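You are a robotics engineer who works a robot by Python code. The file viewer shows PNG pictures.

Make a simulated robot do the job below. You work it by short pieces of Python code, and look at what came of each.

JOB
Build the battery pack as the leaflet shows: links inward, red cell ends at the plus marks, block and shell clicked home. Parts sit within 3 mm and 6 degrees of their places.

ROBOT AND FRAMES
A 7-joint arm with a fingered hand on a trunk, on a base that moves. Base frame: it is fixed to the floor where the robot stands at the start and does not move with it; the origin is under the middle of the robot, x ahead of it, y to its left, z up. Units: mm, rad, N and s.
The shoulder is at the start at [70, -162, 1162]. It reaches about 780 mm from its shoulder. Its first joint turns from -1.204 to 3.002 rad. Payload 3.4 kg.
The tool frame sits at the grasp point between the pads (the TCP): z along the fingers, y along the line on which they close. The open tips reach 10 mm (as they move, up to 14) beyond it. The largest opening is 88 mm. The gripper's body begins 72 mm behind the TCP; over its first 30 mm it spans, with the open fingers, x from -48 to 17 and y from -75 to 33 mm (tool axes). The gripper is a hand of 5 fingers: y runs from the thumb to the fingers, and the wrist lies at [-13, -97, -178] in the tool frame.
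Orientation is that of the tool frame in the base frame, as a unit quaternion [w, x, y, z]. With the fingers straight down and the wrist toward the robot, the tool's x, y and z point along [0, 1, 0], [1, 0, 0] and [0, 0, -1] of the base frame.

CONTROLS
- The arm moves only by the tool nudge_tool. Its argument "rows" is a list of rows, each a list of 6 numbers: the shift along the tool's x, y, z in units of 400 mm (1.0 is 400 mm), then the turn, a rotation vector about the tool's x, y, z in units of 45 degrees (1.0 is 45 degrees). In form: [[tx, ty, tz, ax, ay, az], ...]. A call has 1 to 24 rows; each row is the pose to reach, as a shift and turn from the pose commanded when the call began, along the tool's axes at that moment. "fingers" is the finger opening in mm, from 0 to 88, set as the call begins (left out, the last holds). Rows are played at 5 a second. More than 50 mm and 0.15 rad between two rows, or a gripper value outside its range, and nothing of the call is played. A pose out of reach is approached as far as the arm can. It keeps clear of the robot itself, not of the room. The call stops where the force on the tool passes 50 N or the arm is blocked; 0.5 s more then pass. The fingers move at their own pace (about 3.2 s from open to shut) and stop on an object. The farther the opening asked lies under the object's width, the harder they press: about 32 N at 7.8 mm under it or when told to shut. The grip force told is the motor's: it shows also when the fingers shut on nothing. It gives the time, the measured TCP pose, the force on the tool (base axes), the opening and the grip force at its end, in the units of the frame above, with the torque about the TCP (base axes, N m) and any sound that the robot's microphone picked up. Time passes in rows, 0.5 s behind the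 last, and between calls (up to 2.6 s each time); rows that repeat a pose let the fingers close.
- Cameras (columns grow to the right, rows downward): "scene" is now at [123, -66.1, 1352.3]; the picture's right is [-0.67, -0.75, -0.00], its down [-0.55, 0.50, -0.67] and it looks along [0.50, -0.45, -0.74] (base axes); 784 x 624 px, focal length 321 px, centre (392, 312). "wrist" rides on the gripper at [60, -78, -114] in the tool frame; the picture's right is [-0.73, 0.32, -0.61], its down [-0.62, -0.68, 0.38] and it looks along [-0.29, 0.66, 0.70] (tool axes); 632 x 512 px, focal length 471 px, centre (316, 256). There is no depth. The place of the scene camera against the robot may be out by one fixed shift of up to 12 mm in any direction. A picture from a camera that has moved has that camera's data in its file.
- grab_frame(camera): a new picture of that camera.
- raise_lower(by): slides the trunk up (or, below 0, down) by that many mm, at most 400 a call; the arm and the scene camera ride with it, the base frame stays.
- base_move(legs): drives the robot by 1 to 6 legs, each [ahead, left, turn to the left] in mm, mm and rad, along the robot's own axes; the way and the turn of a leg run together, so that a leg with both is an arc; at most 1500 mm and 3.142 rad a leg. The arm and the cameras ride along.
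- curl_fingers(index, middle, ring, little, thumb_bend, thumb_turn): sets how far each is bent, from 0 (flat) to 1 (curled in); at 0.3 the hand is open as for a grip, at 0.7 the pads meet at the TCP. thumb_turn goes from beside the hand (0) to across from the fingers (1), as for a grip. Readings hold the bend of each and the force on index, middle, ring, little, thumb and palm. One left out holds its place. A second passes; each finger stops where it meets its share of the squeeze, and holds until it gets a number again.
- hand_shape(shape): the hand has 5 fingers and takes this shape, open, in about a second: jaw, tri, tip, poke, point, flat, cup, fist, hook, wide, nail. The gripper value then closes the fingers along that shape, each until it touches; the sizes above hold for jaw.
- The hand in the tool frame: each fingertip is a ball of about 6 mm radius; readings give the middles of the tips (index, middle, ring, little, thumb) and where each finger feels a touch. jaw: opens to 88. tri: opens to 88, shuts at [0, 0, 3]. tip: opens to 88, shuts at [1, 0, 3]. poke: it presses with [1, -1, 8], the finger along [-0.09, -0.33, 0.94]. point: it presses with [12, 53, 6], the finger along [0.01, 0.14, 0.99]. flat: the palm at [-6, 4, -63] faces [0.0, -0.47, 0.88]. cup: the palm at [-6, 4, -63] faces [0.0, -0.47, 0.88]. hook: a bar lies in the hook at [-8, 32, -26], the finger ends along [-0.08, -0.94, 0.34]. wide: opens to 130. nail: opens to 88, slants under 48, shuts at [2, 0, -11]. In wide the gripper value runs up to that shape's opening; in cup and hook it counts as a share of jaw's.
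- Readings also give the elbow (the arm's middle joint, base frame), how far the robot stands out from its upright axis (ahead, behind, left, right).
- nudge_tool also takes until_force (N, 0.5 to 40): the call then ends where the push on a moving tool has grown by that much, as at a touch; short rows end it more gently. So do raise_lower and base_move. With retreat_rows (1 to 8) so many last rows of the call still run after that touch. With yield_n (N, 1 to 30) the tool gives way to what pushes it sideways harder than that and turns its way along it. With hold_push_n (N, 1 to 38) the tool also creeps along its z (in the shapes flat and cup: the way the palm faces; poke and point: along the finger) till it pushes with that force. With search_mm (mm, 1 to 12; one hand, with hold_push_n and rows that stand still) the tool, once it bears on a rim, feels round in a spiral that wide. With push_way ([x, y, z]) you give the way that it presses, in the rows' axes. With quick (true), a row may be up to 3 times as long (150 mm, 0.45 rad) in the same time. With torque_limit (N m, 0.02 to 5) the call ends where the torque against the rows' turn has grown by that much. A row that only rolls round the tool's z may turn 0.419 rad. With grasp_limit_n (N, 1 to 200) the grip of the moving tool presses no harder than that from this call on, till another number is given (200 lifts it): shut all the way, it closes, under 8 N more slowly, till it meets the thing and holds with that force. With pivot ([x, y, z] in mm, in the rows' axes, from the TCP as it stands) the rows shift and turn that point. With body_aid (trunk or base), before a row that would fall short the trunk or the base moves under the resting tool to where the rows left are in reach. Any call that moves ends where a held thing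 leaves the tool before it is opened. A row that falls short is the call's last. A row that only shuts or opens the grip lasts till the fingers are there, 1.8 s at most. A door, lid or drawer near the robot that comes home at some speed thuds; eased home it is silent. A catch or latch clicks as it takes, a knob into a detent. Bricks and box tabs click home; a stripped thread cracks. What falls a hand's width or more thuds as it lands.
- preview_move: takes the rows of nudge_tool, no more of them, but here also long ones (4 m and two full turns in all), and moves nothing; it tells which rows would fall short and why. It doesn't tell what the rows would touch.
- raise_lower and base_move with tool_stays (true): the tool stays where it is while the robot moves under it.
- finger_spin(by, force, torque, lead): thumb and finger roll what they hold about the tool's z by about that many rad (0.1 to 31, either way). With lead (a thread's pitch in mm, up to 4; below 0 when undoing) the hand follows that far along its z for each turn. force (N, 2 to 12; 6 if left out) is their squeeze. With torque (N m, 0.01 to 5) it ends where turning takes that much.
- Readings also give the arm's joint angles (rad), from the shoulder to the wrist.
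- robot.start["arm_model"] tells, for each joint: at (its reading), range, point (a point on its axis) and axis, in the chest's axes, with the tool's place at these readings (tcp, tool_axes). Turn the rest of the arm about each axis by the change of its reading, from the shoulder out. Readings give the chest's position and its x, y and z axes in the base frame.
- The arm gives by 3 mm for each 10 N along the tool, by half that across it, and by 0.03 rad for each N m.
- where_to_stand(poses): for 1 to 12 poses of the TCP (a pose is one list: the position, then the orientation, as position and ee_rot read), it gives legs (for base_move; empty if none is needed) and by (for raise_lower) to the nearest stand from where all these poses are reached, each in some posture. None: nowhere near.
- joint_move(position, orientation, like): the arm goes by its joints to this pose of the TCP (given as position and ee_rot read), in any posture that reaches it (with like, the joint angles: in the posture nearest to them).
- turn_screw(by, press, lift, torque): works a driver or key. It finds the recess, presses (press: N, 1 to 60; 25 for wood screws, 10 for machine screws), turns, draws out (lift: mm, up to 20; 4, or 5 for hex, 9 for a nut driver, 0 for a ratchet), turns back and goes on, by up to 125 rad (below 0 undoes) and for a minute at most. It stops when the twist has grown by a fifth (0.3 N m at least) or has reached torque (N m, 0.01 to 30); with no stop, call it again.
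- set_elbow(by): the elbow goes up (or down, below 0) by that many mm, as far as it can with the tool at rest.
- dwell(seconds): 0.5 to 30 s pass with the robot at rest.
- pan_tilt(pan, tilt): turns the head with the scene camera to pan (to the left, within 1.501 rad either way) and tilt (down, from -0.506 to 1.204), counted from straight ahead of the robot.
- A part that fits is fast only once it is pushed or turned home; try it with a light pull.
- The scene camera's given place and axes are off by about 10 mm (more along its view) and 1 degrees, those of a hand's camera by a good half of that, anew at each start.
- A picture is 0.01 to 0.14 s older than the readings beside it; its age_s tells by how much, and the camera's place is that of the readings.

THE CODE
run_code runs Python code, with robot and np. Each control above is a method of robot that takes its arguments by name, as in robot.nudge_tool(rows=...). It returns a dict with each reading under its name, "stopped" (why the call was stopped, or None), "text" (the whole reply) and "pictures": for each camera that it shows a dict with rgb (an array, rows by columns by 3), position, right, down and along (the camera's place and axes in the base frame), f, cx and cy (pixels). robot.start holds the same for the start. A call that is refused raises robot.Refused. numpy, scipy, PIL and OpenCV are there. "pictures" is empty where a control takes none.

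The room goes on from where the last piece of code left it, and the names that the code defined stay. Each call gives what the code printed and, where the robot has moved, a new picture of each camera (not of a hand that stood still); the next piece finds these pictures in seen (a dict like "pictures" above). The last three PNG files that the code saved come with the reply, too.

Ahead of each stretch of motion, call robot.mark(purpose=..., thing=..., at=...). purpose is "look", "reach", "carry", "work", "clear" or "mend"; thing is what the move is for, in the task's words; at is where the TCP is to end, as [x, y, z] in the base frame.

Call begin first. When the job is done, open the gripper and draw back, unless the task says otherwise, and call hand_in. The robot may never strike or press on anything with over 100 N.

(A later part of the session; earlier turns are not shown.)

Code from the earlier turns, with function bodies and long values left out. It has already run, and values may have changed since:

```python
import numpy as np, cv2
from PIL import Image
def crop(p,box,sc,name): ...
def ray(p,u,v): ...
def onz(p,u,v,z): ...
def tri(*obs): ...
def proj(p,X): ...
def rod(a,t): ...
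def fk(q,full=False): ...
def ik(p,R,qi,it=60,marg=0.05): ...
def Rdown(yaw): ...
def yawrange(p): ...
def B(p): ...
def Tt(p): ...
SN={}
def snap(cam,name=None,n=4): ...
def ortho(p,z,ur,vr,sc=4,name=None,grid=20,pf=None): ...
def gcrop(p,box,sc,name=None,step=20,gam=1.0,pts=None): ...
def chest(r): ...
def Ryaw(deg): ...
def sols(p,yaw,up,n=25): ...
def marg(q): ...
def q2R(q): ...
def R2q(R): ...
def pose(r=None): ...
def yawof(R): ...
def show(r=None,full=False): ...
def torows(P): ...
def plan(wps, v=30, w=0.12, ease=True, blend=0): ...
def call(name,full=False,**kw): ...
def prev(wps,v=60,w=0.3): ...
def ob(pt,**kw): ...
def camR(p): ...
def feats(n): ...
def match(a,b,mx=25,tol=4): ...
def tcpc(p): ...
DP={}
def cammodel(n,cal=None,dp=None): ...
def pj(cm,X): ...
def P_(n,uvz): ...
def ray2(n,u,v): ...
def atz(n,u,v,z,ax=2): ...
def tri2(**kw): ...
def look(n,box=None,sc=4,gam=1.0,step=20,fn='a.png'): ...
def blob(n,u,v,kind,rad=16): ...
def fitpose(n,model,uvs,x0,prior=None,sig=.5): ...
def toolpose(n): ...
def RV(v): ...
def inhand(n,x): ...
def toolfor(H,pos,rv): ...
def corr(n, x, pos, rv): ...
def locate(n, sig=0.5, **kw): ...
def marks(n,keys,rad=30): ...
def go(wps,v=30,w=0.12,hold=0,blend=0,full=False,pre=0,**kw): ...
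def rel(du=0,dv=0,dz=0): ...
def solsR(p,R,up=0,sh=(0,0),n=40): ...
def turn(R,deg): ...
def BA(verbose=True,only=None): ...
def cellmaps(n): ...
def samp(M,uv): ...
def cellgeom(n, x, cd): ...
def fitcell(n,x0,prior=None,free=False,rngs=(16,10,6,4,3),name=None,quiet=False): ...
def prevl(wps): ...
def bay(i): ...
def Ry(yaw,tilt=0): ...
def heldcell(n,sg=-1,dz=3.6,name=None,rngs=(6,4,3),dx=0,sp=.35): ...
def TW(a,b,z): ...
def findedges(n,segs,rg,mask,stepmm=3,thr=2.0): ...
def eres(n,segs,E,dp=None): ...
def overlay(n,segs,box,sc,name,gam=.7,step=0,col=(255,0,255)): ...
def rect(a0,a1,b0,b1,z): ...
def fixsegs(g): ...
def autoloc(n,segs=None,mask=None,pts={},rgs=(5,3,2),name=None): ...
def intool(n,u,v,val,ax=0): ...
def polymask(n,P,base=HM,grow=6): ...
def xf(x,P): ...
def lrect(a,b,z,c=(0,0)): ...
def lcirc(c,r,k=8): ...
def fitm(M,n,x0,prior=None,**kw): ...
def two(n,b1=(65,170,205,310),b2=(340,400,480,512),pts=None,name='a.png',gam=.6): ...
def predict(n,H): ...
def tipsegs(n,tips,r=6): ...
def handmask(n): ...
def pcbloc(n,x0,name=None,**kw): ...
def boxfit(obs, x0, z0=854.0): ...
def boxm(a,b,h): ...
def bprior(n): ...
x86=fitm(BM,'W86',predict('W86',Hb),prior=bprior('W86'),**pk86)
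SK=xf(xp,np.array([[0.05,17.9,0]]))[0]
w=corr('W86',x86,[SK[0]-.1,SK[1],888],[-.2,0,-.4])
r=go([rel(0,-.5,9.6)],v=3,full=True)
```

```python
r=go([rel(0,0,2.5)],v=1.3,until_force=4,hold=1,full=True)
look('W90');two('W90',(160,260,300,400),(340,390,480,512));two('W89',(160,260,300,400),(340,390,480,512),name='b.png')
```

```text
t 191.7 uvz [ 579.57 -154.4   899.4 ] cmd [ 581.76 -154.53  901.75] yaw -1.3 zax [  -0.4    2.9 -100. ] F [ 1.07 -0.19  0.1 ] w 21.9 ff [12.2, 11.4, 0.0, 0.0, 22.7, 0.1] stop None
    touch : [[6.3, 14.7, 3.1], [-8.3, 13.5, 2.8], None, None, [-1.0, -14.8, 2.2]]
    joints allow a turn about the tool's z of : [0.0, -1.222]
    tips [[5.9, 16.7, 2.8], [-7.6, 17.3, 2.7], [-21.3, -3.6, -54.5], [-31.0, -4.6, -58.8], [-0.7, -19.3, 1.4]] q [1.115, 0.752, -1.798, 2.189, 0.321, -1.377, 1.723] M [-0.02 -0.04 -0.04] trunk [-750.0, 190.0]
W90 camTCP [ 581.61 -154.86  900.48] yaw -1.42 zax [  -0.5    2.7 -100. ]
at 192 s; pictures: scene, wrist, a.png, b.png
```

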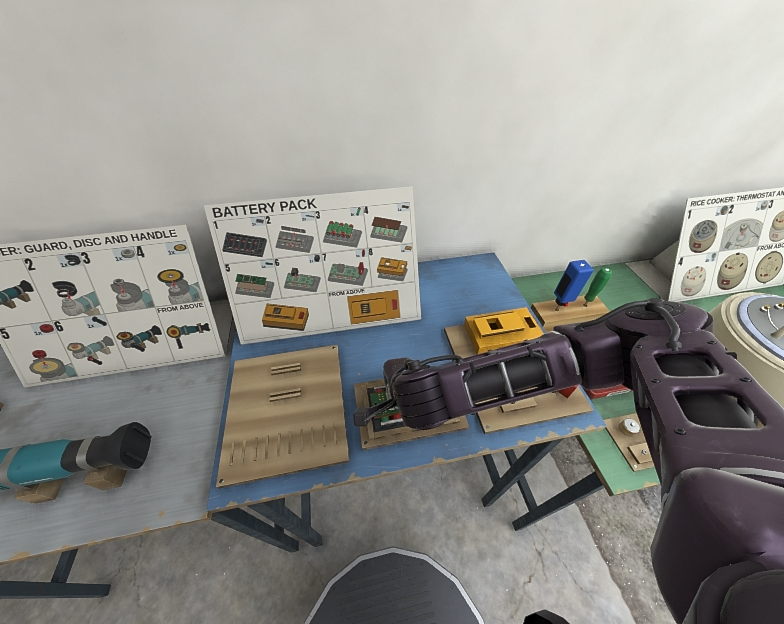

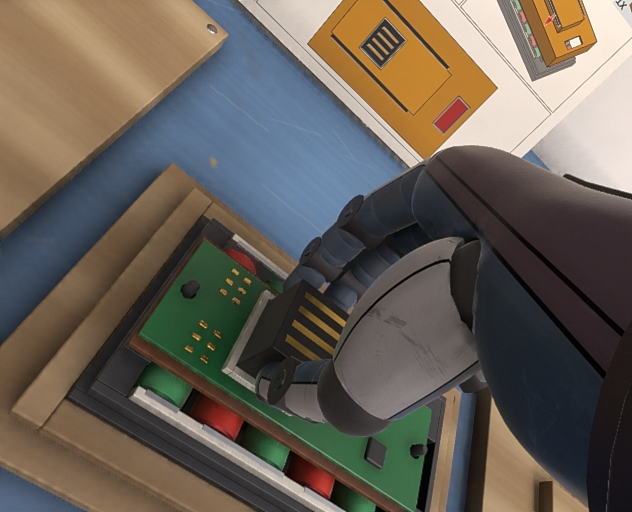

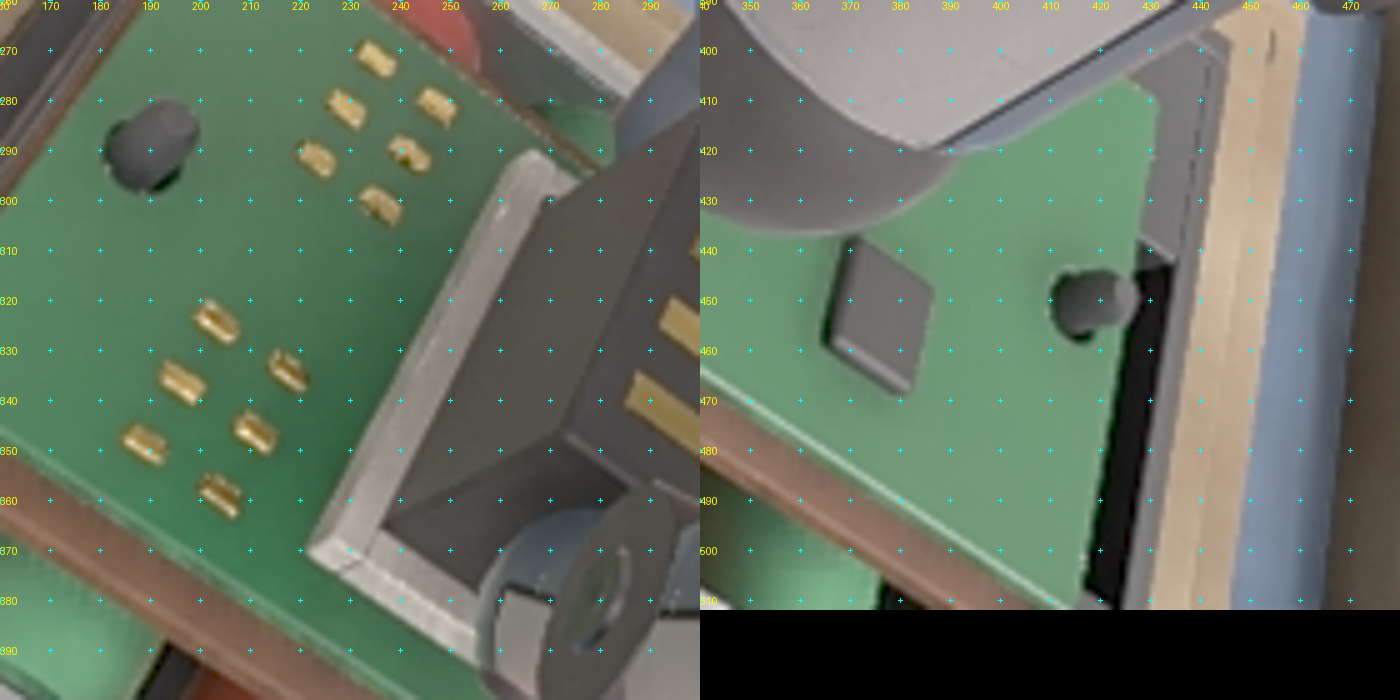

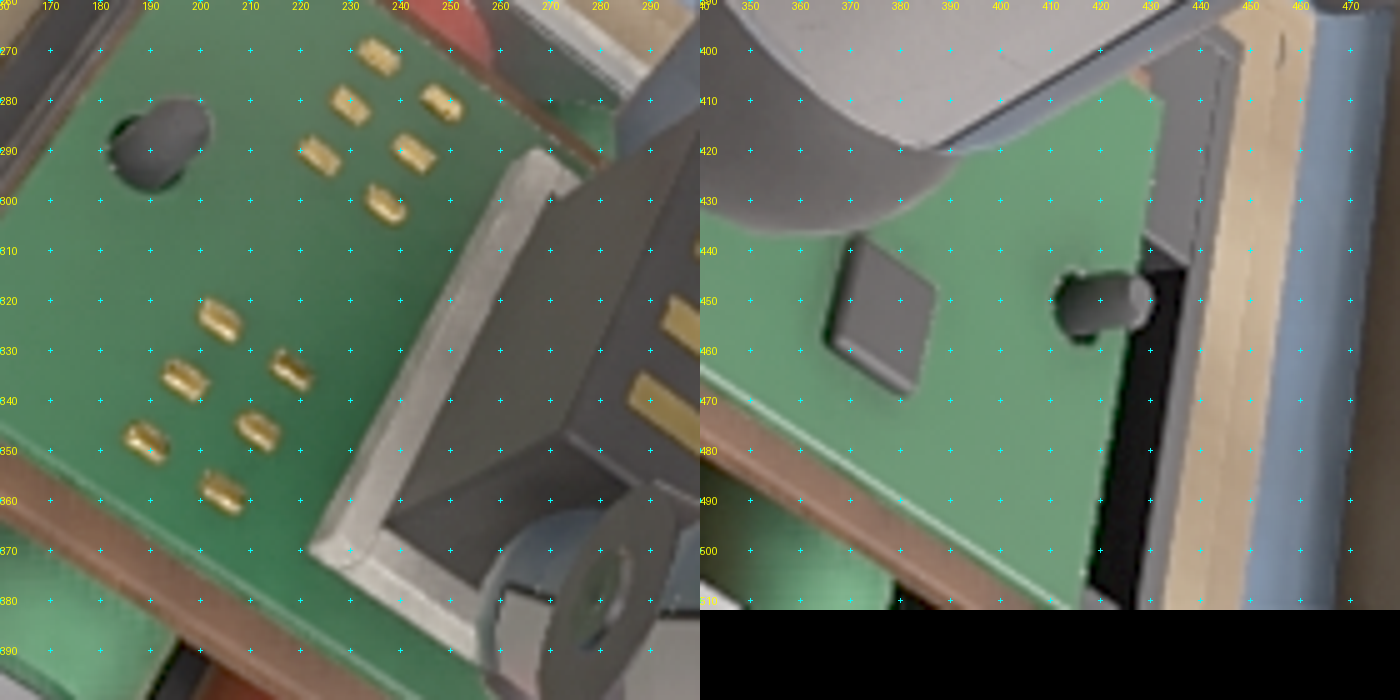

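```python
r=go([rel(0,0,-2.4)],v=3)
robot.mark(purpose='clear',thing='terminal block',at=B([580,-160,935]).tolist())
r=go([rel(0,0,0)],fingers=43)
look('W91')
im=Image.new('RGB',(1440,1200))
for i,(n,b) in enumerate([('W29',(390,10,510,110)),('W30',(410,0,530,100)),('W56',(370,412,490,512)),('W59',(390,412,510,512))]):
    im.paste(gcrop(SN[n],b,6,None,10,0.7),(720*(i%2),600*(i//2)))
im.save('a.png')
gcrop(SN['S84'],(530,355,600,415),14,'b.png',10,.8)
print([n for n in ('W29','W30','W56','W57','W59','W46','W47','W48','W64') if n in DP])
```

```text
t 192.3 uvz [ 580.2  -153.58  899.3 ] cmd [ 581.76 -154.53  899.35] yaw -1.4 zax [  -0.3    2.8 -100. ] F [-0.02 -0.45  1.8 ] w 21.9 ff [12.2, 11.2, 0.1, 0.0, 23.3, 0.1] stop None
    touch : [[5.9, 14.1, 2.3], [-7.7, 14.4, 2.7], None, None, [-0.8, -15.2, 1.8]]
    joints allow a turn about the tool's z of : [0.0, -1.222]
t 193.7 uvz [ 579.14 -155.9   897.  ] cmd [ 581.76 -154.53  899.35] yaw -1.4 zax [  -0.7    2.9 -100. ] F [ 0.44 -1.01  0.  ] w 43.4 ff [0.0, 0.1, 0.1, 0.0, 0.1, 0.0] stop None
    mean force : [0.48, -0.23, 0.78]
    joints allow a turn about the tool's z of : [0.0, -1.222]
W91 camTCP [ 580.92 -156.96  897.61] yaw -1.54 zax [  -0.7    2.9 -100. ]
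['W29', 'W30', 'W56', 'W57', 'W46', 'W47']
at 194 s; pictures: scene, wrist, a.png, b.png
```

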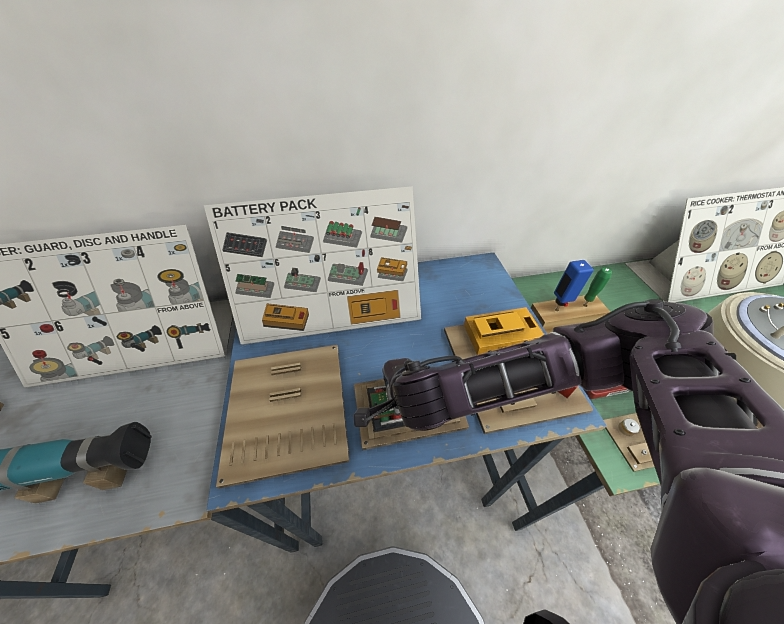

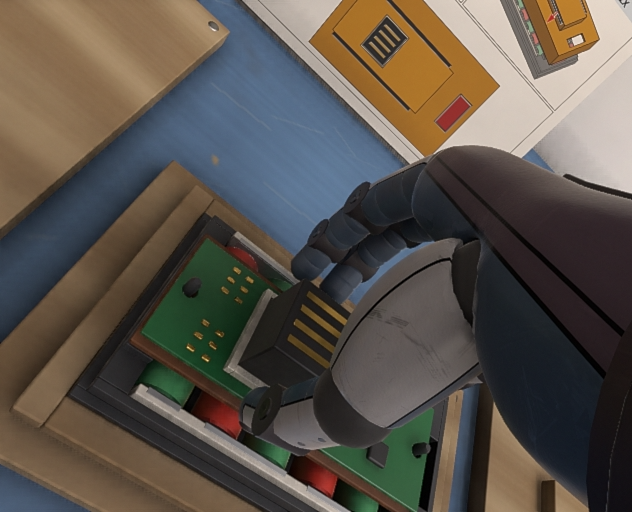

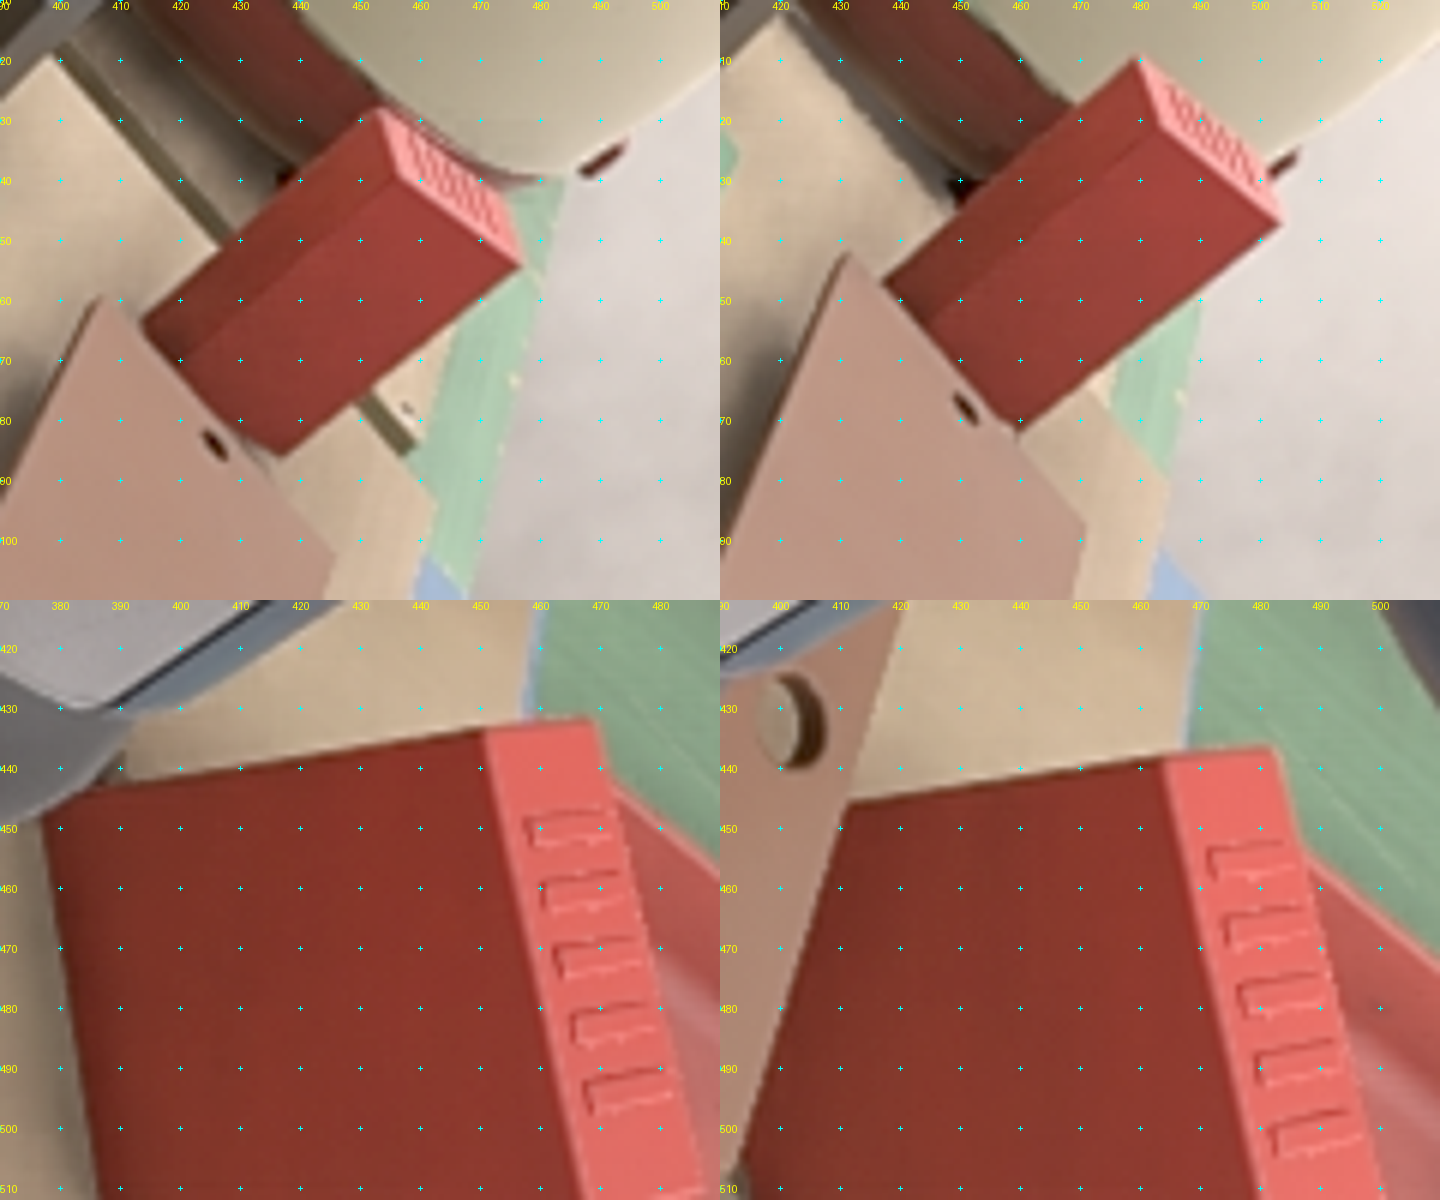

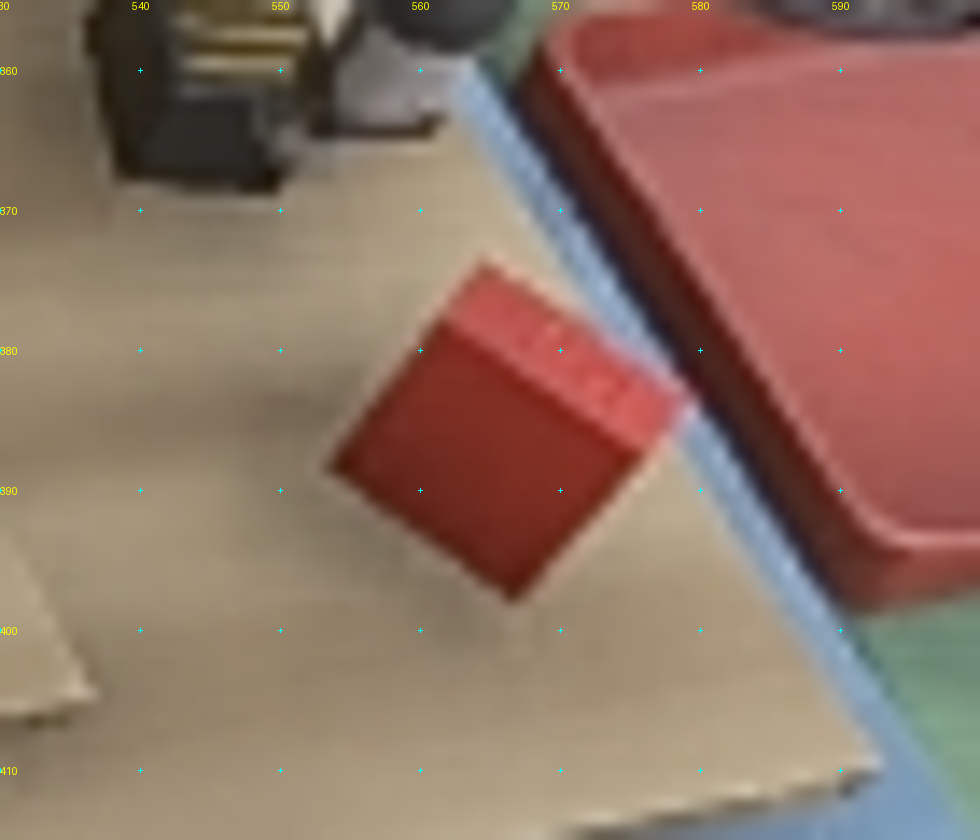

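```python
LK=boxfit([('W56',(1,1,0),(376.7,445)),('W56',(1,1,1),(450.7,433.3)),('W56',(1,-1,1),(468.7,431.7)),('W57',(1,1,0),(432,442.5)),
('W29',(1,-1,1),(453,27.5)),('W29',(1,1,1),(456.3,38.7)),('W29',(-1,1,1),(477.3,54.3)),('W29',(-1,1,0),(436.3,86.3)),
('W30',(1,-1,1),(479.5,9)),('W30',(1,1,1),(483,20.8)),('W30',(-1,1,1),(503.7,37.5)),('W30',(-1,1,0),(459.5,72))],[540,-485,33,30,13,42])
print([atz('S84',*uv,z).round(1) for uv,z in(((553,388.3),854),((566.7,398),854),((564.5,373.3),854+LK[5]),((579.3,383),854+LK[5]),((575.7,387.3),854+LK[5]))])
im=Image.new('RGB',(1440,1200))
for i,n in enumerate(['W46','W47','W48','W64']):
    c=P_(n,np.array([580,-245,872.])).astype(int);print(n,c)
    b=(c[0]-72,c[1]-60,c[0]+72,c[1]+60)
    im.paste(gcrop(SN[n],b,5,None,10,0.45),(720*(i%2),600*(i//2)))
im.save('a.png');two('W91',(160,260,300,400),(340,390,480,512),name='b.png')
```

```text
[ 544.59 -487.88   31.48   28.52   12.55   43.08] [0.15 0.27 0.68 0.41 0.31 0.14] [-0.2  0.1 -0.1 -0.4  0.4 -0.2  0.4  0.2 -0.3  0.4 -0.1  0.2 -0.6 -0.2  0.2  0.1 -0.1  0.4  0.5 -0.2  0.  -0.2  0.4  0.3]
[array([ 553.2, -475.8,  854. ]), array([ 528.6, -491. ,  854. ]), array([ 560. , -486.5,  897.1]), array([ 535.5, -502.2,  897.1]), array([ 528.8, -490.5,  897.1])]
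W46 [193 387]
W47 [222 387]
W48 [222 382]
W64 [172 377]
at 194 s; pictures: a.png, b.png
```

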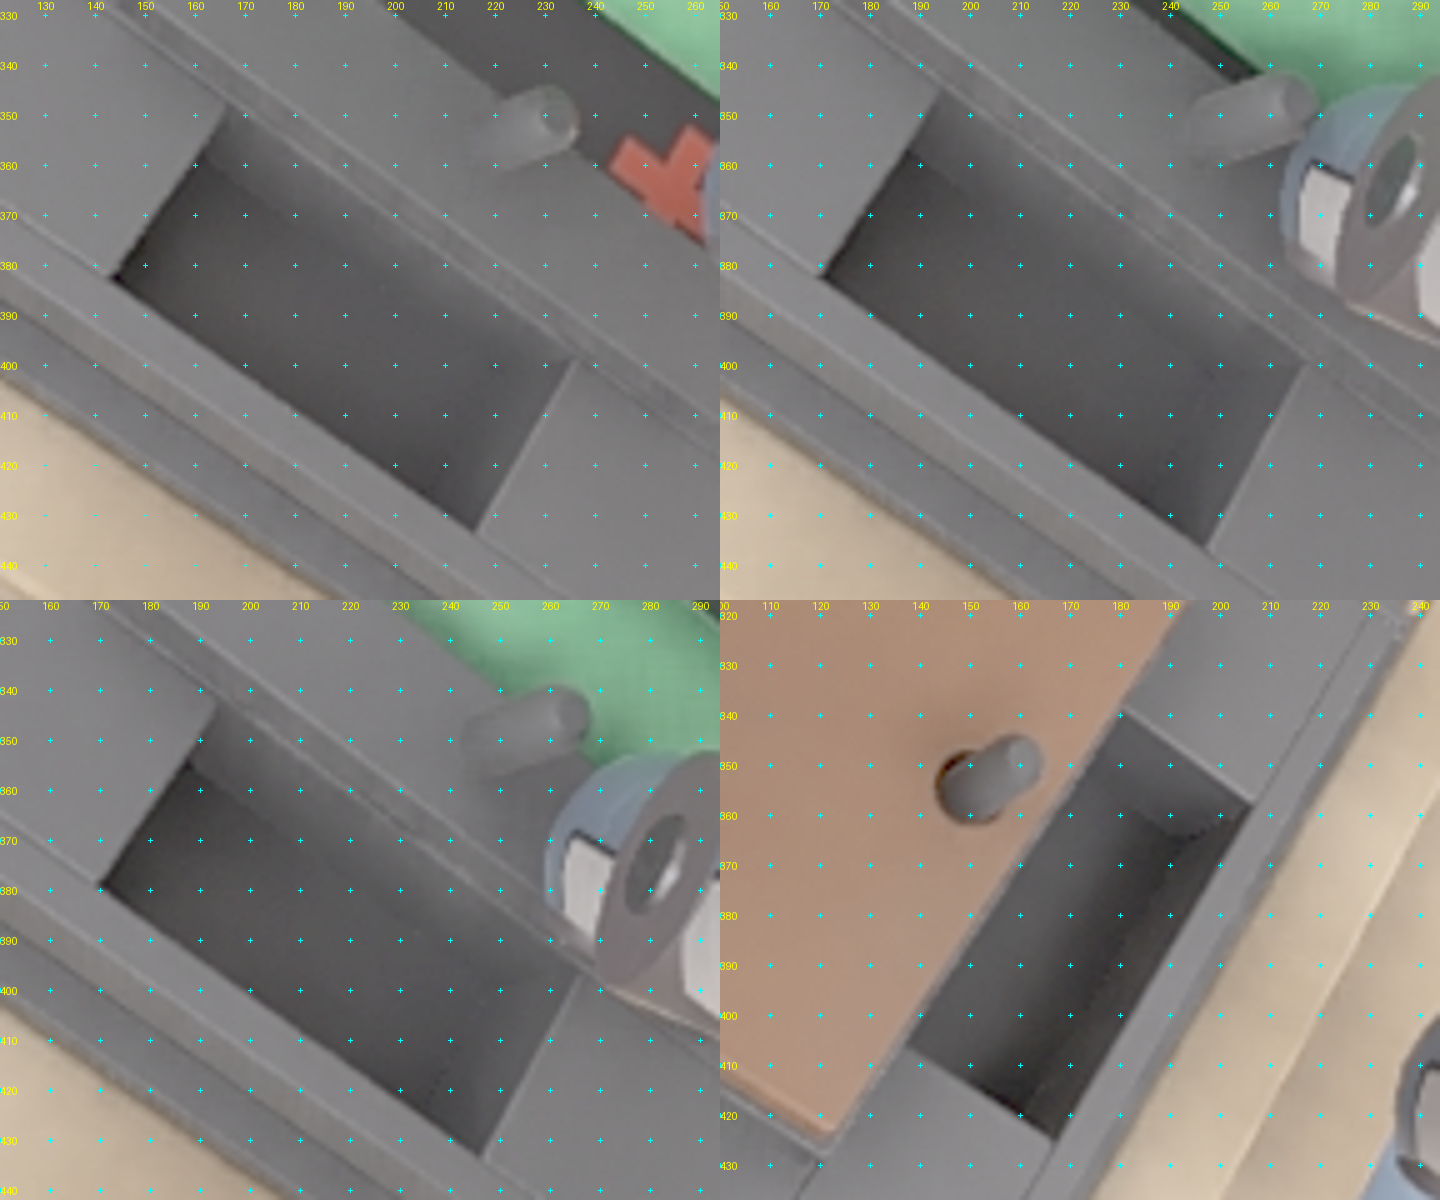

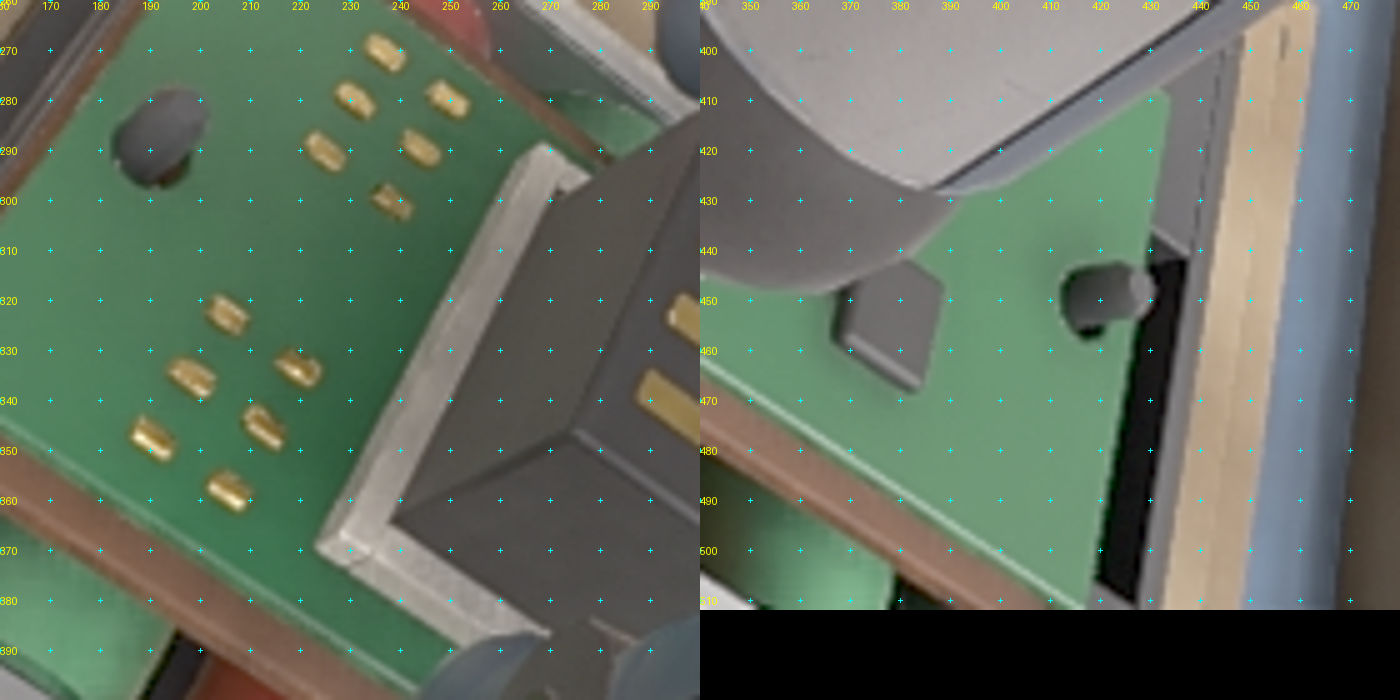

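```python
for n,L in(('W46',[(143,382.5),(166.7,349),(236,399.5),(216,433.5)]),('W47',[(170,382),(194,346),(267,399.5),(247.5,436.5)])):
    Q=np.array([atz(n,*uv,872) for uv in L]);print(Q,Q.mean(0))
print(tri2(W46=(143,382.5),W64=(167,425.3)),tri2(W46=(216,433.5),W64=(206.7,358)))
for yw in(31.5,-58.5):
    prev([((580,-160,930),-1),((548,-460,935),yw),((545,-487,915),yw),((545,-487,890),yw)])
```

```text
[[ 564.8  -252.89  872.  ]
 [ 564.77 -239.66  872.  ]
 [ 595.71 -239.85  872.  ]
 [ 595.41 -253.2   872.  ]] [ 580.17 -246.4   872.  ]
[[ 564.72 -252.85  872.  ]
 [ 564.67 -239.63  872.  ]
 [ 595.52 -239.59  872.  ]
 [ 595.42 -252.98  872.  ]] [ 580.08 -246.26  872.  ]
(array([ 564.66, -252.77,  871.21]), {'W46': [-0.8, -0.3], 'W64': [0.2, -0.9]}) (array([ 595.45, -253.06,  871.12]), {'W46': [-0.8, -0.2], 'W64': [0.3, -0.9]})
7 every row is in reach
fingertips at the last pose, as now bent (base frame): [[328.0, -654.0, 886.0], [330.0, -668.0, 886.0], [298.0, -686.0, 937.0], [301.0, -696.0, 943.0], [274.0, -669.0, 887.0]]
7 every row is in reach
fingertips at the last pose, as now bent (base frame): [[313.0, -691.0, 886.0], [299.0, -692.0, 886.0], [280.0, -661.0, 937.0], [271.0, -663.0, 943.0], [298.0, -636.0, 887.0]]
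at 194 s; pictures: scene, wrist
```

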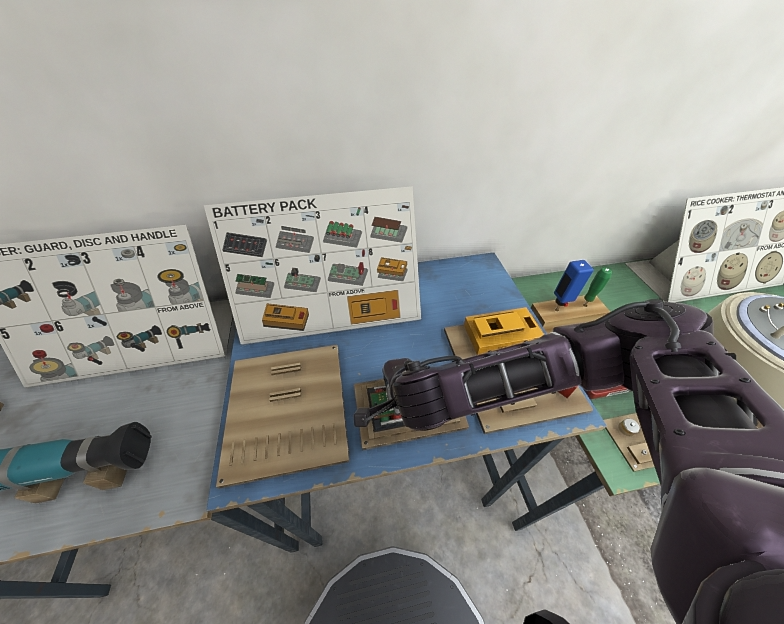

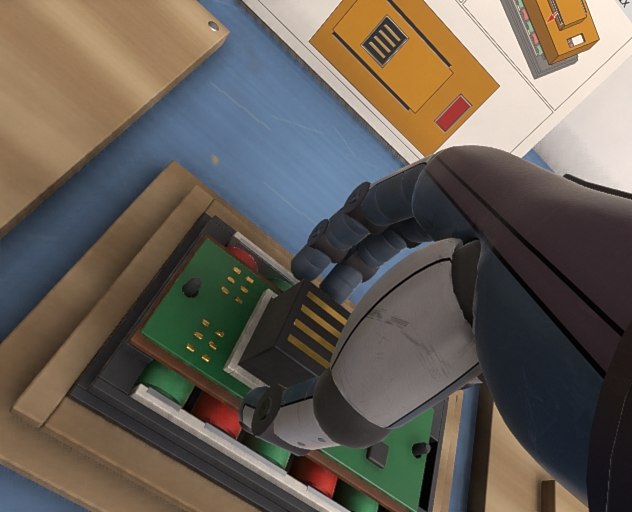

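```python
r=go([rel(0,0,22),((578,-185,936),Ryaw(0))],v=20,blend=.5)
look('W92')
robot.mark(purpose='reach',thing='red latch button',at=B([545,-487.3,890]).tolist())
r=call('hand_shape',shape='tip')
r=go([((547,-470,932),30),((545,-487.3,912),31.5)],v=32,w=.1,blend=.7,fingers=43,full=True)
look('W93',(150,200,450,512),4,0.6)
```

```text
t 194.9 uvz [ 576.6  -183.67  934.3 ] cmd [ 578. -185.  936.] yaw 0.3 zax [   0.2    0.3 -100. ] F [-0.46 -0.2  -0.7 ] w 43.3 ff [0.1, 0.1, 0.1, 0.0, 0.1, 0.0] stop None
    joints allow a turn about the tool's z of : [0.0, -1.047]
W92 camTCP [ 576.69 -185.03  934.95] yaw 0.39 zax [   0.2   -0.  -100. ]
t 195.8 uvz [ 576.44 -184.06  934.8 ] cmd [ 578. -185.  936.] yaw 0.3 zax [   0.1    0.2 -100. ] F [-0.72 -0.1   0.9 ] w 86.9 ff [0.0, 0.0, 0.0, 0.0, 0.0, 0.1] stop None
t 198.6 uvz [ 543.15 -488.14  908.7 ] cmd [ 545.  -487.3  912. ] yaw 31.8 zax [   0.5    0.3 -100. ] F [ 0.75 -0.22 -0.1 ] w 41.0 ff [0.0, 0.0, 0.0, 0.1, 0.0, 0.0] stop None
    joints allow a turn about the tool's z of : [0.0, -1.745]
    tips [[-0.1, 27.1, 3.4], [-6.9, -2.9, -39.7], [-21.6, -6.5, -46.4], [-30.9, -7.0, -51.9], [0.3, -27.6, 3.0]] q [1.353, 1.585, -2.0, 1.655, 2.224, -0.419, -1.044] M [ 0.   -0.03 -0.02] trunk [-750.0, 190.0]
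W93 camTCP [ 544.51 -488.93  909.25] yaw 31.77 zax [   0.8    0.2 -100. ]
at 199 s; pictures: scene, wrist, a.png
```

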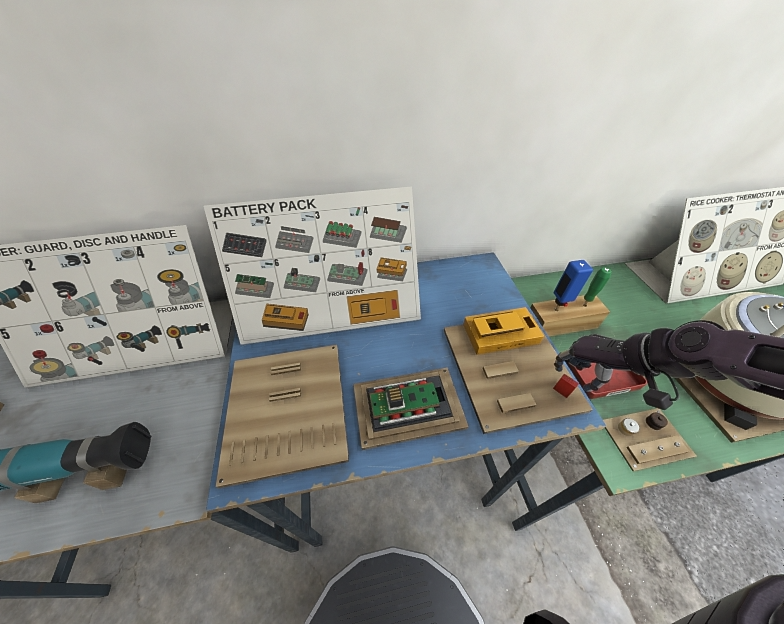

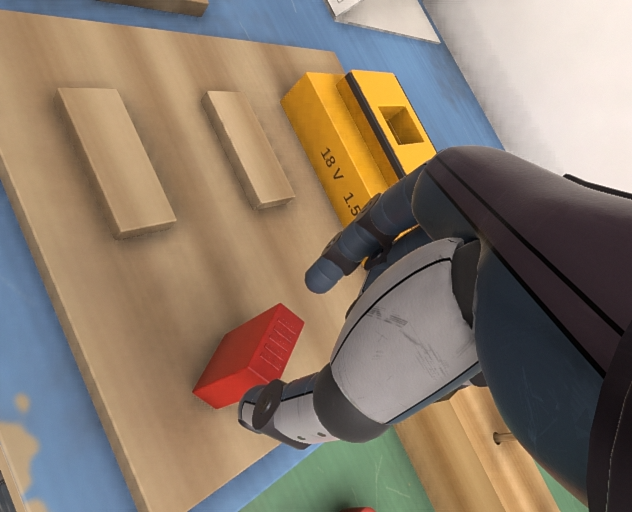

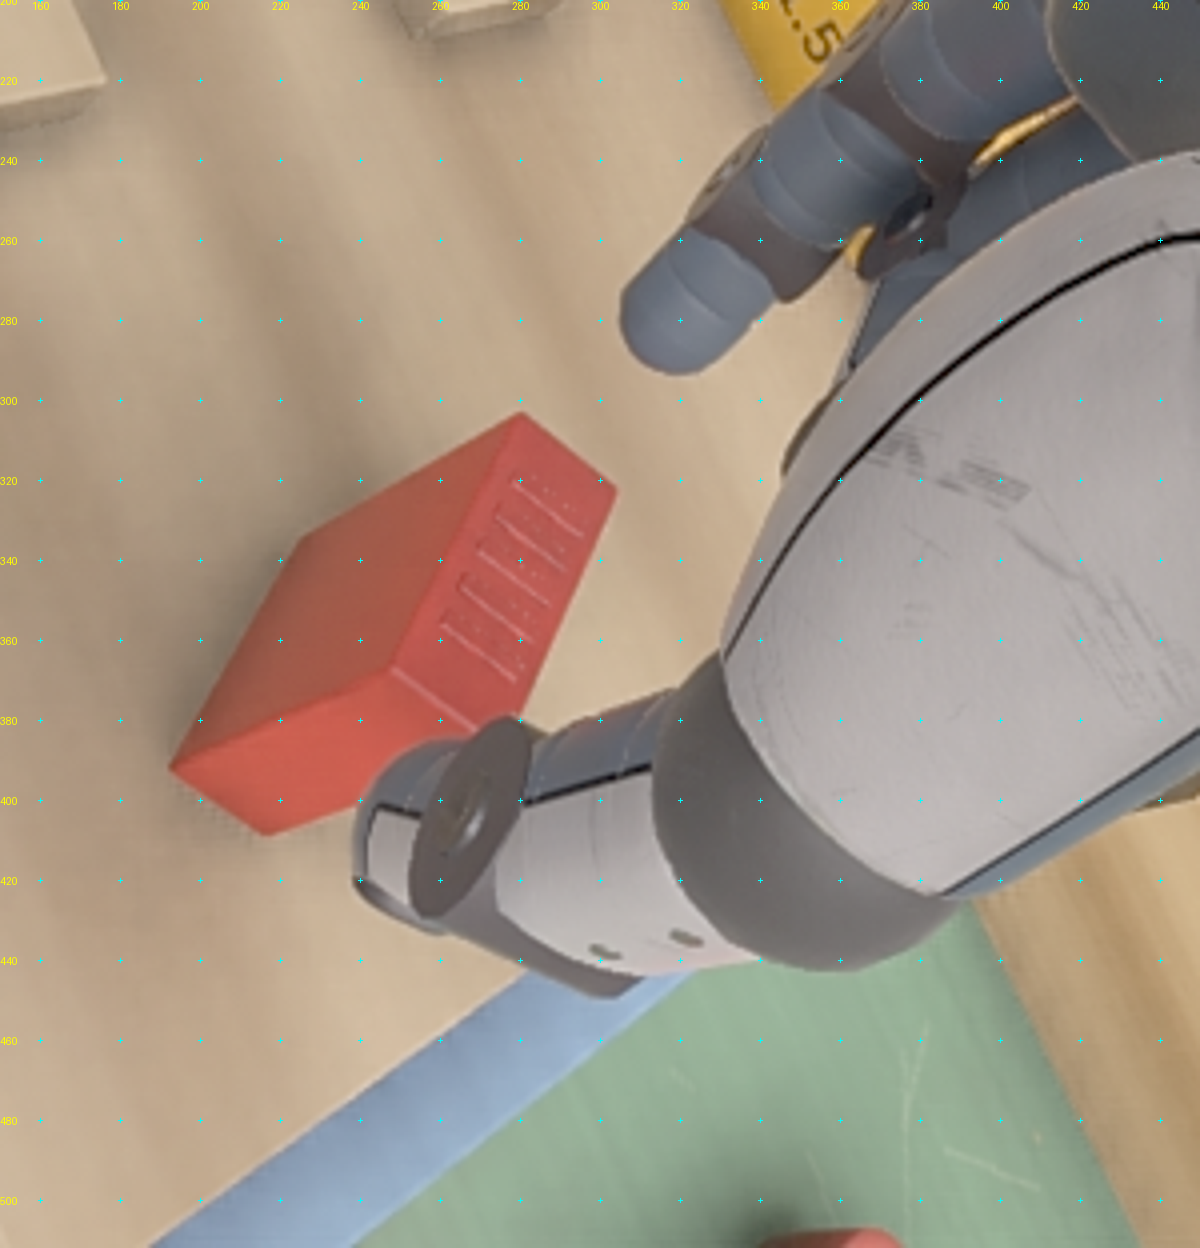

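```python
o93=[('W93',(-1,1,0),(191.7,391.8)),('W93',(1,1,0),(225,334.5)),('W93',(1,1,1),(280,302.5)),('W93',(-1,1,1),(247.5,366.3)),('W93',(1,-1,1),(304.7,322)),('W93',(-1,-1,0),(216.3,409))]
b=boxfit(o93,LK)
LM=boxm(*b[3:]);x93=np.r_[b[:2],854,0,0,b[2]];print(inhand('W93',x93))
prev([((545,-487,930),31.5),((578,-270,935),0),((580,-245,925),0),((580,-245,893),0)])
```

```text
[ 544.04 -489.18   31.52   29.02   12.51   43.08] [0.14 0.08 0.31 0.19 0.18 0.26] [-0.1 -0.1 -0.1 -0.1  0.2 -0.1  0.   0.2 -0.1  0.2  0.1 -0.1]
(array([ 0.17, -0.95, 55.24]), array([[-0.  ,  1.  , -0.  ],
       [ 1.  ,  0.  ,  0.01],
       [ 0.01, -0.  , -1.  ]]))
5 every row is in reach
fingertips at the last pose, as now bent (base frame): [[456.0, -468.0, 889.0], [425.0, -462.0, 932.0], [417.0, -474.0, 938.0], [412.0, -483.0, 944.0], [405.0, -446.0, 889.0]]
at 199 s; pictures: scene, wrist
```

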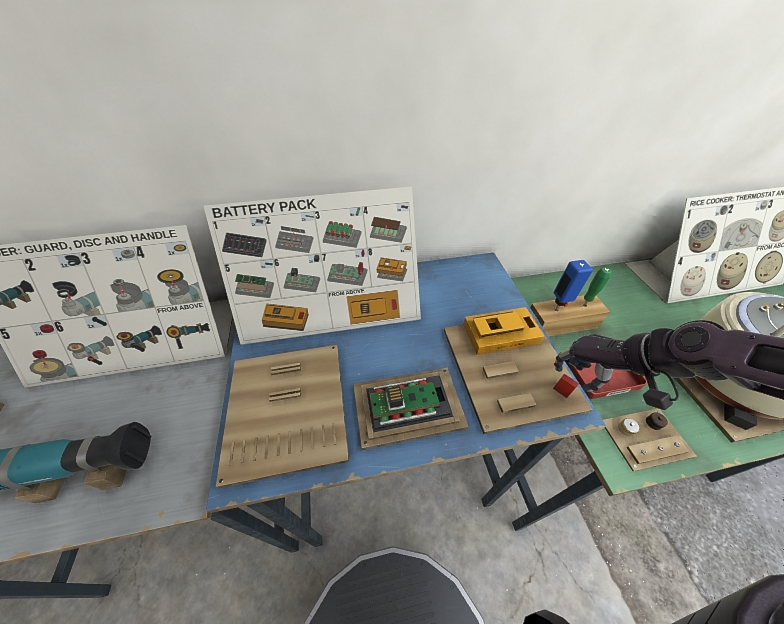

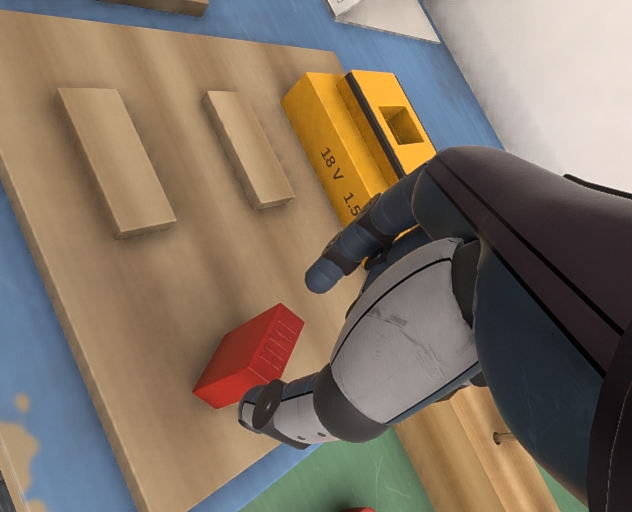

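```python
r=go([rel(0,0,-18.5)],v=9)
r=go([rel(0,0,0)],hold=2,fingers=0,grasp_limit_n=12,full=True)
look('W94',(200,230,380,430),6,0.6,10)
```

```text
t 200.3 uvz [ 544.1  -486.31  893.2 ] cmd [ 545.  -487.3  893.5] yaw 31.6 zax [   0.4    0.1 -100. ] F [-1.51  0.21  0.6 ] w 41.0 ff [0.1, 0.0, 0.1, 0.0, 0.0, 0.1] stop None
    joints allow a turn about the tool's z of : [0.0, -1.92]
t 202.2 uvz [ 544.15 -486.18  893.2 ] cmd [ 545.  -487.3  893.5] yaw 31.6 zax [   0.4    0.1 -100. ] F [0.55 1.23 0.3 ] w 26.9 ff [10.6, 0.0, 0.0, 0.0, 10.6, 0.0] stop None
    mean force : [0.05, 0.17, 0.2]
    touch : [[-0.4, 15.2, 3.1], None, None, None, [0.3, -15.4, 1.4]]
    joints allow a turn about the tool's z of : [0.0, -1.92]
    tips [[0.9, 18.0, 3.5], [-7.9, -3.0, -47.7], [-21.0, -5.5, -52.1], [-29.6, -7.3, -57.0], [-0.1, -18.7, 2.4]] q [1.312, 1.543, -2.023, 1.618, 2.335, -0.37, -1.15] M [-0.01 -0.    0.03] trunk [-749.0, 191.0]
W94 camTCP [ 545.26 -487.51  891.33] yaw 31.72 zax [   0.6    0.2 -100. ]
at 202 s; pictures: scene, wrist, a.png
```

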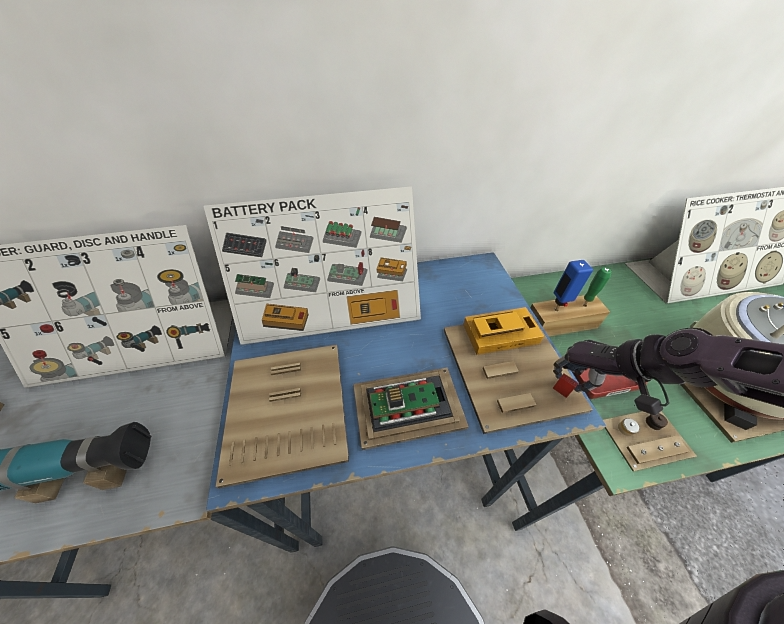

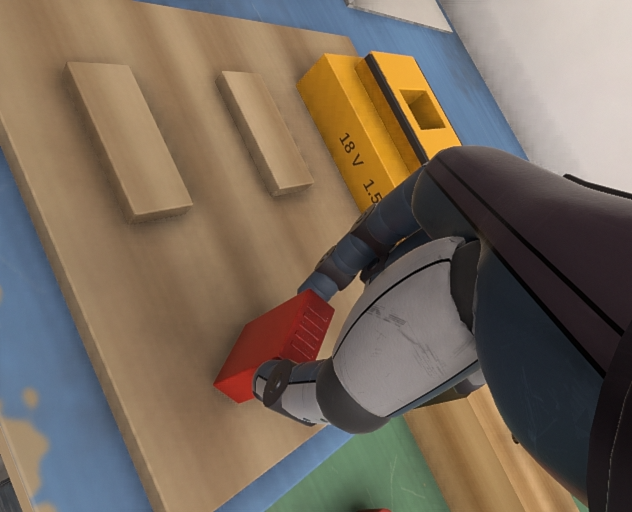

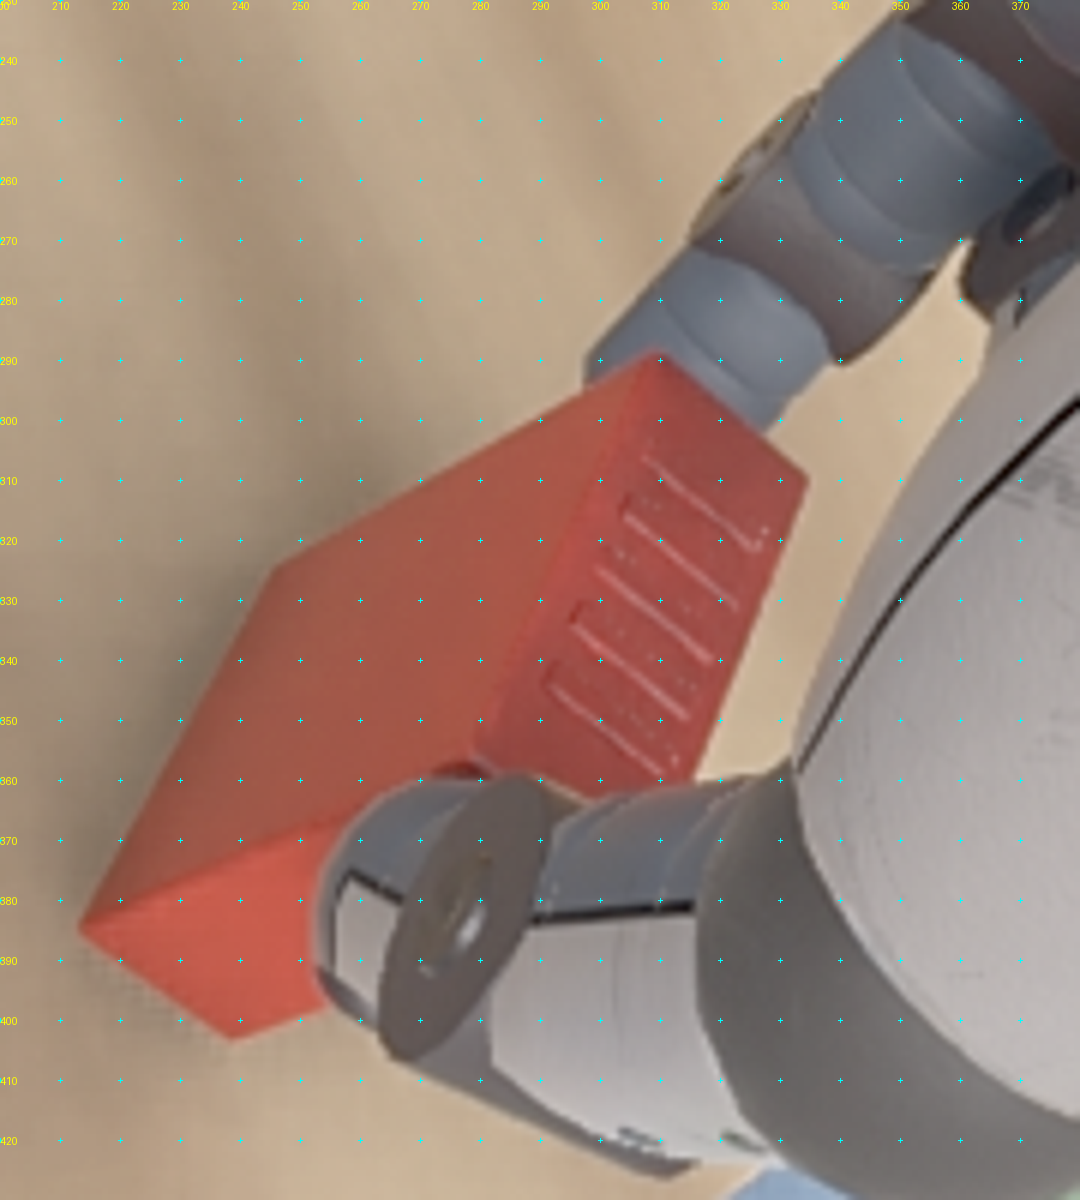

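```python
pk94=dict(NLb=(212.7,385),FLb=(245.5,324.7),FLt=(309.5,287.5),NLt=(278,355),FRt=(335,309.7),NRb=(238.3,403.5))
x94=fitm(LM,'W94',x93,prior=lambda x:np.r_[(x[2]-854.3)/1,x[3:5]/1],**pk94);Hl=inhand('W94',x94);print(Hl)
w=corr('W94',x94,[580.1,-246,880],[0,0,-.4]);print(w[0])
robot.mark(purpose='carry',thing='red latch button',at=B([580.5,-245,896]).tolist())
wp=[rel(0,2,26),(np.array([562,-385,928]),6),(w[0]+[-1,-20,8],w[1]),w]
prev(wp,v=24,w=.08)
r=go(wp,v=24,w=.08,blend=.8,full=True)
look('W95',(160,260,360,460),6,0.55,10)
```

```text
fit [ 544.07 -488.6   854.13   -0.04    0.55   31.26] sd [0.33 0.11 0.47 0.2  0.25 0.3 ] res [-0.3 -0.1  0.2  0.  -0.   0.2  0.   0.1  0.  -0.3  0.2  0. ]
(array([-0.27, -1.81, 37.19]), array([[-0.01,  1.  , -0.  ],
       [ 1.  ,  0.01,  0.02],
       [ 0.02, -0.  , -1.  ]]))
[ 581.08 -245.41  919.38]
13 every row is in reach
fingertips at the last pose, as now bent (base frame): [[448.0, -465.0, 916.0], [426.0, -463.0, 966.0], [417.0, -474.0, 971.0], [413.0, -482.0, 975.0], [414.0, -450.0, 916.0]]
t 206.1 uvz [ 579.95 -245.98  918.5 ] cmd [ 581.08 -245.41  919.38] yaw 0.1 zax [   0.9   -0.1 -100. ] F [-0.34 -0.48 -0.6 ] w 26.9 ff [10.5, 0.1, 0.0, 0.0, 10.6, 0.1] stop None
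    touch : [[0.0, 14.7, 3.0], None, None, None, [-0.1, -15.2, 2.0]]
    joints allow a turn about the tool's z of : [0.349, -0.873]
    tips [[0.9, 18.0, 3.5], [-7.7, -2.4, -49.4], [-21.0, -3.8, -54.4], [-31.0, -5.3, -59.3], [-0.1, -18.7, 2.4]] q [1.253, 1.056, -1.906, 2.264, 0.328, -1.157, 1.607] M [-0.04  0.01  0.05] trunk [-749.0, 191.0]
W95 camTCP [ 580.42 -246.33  918.13] yaw 0.14 zax [   0.8    0.1 -100. ]
at 206 s; pictures: scene, wrist, a.png
```

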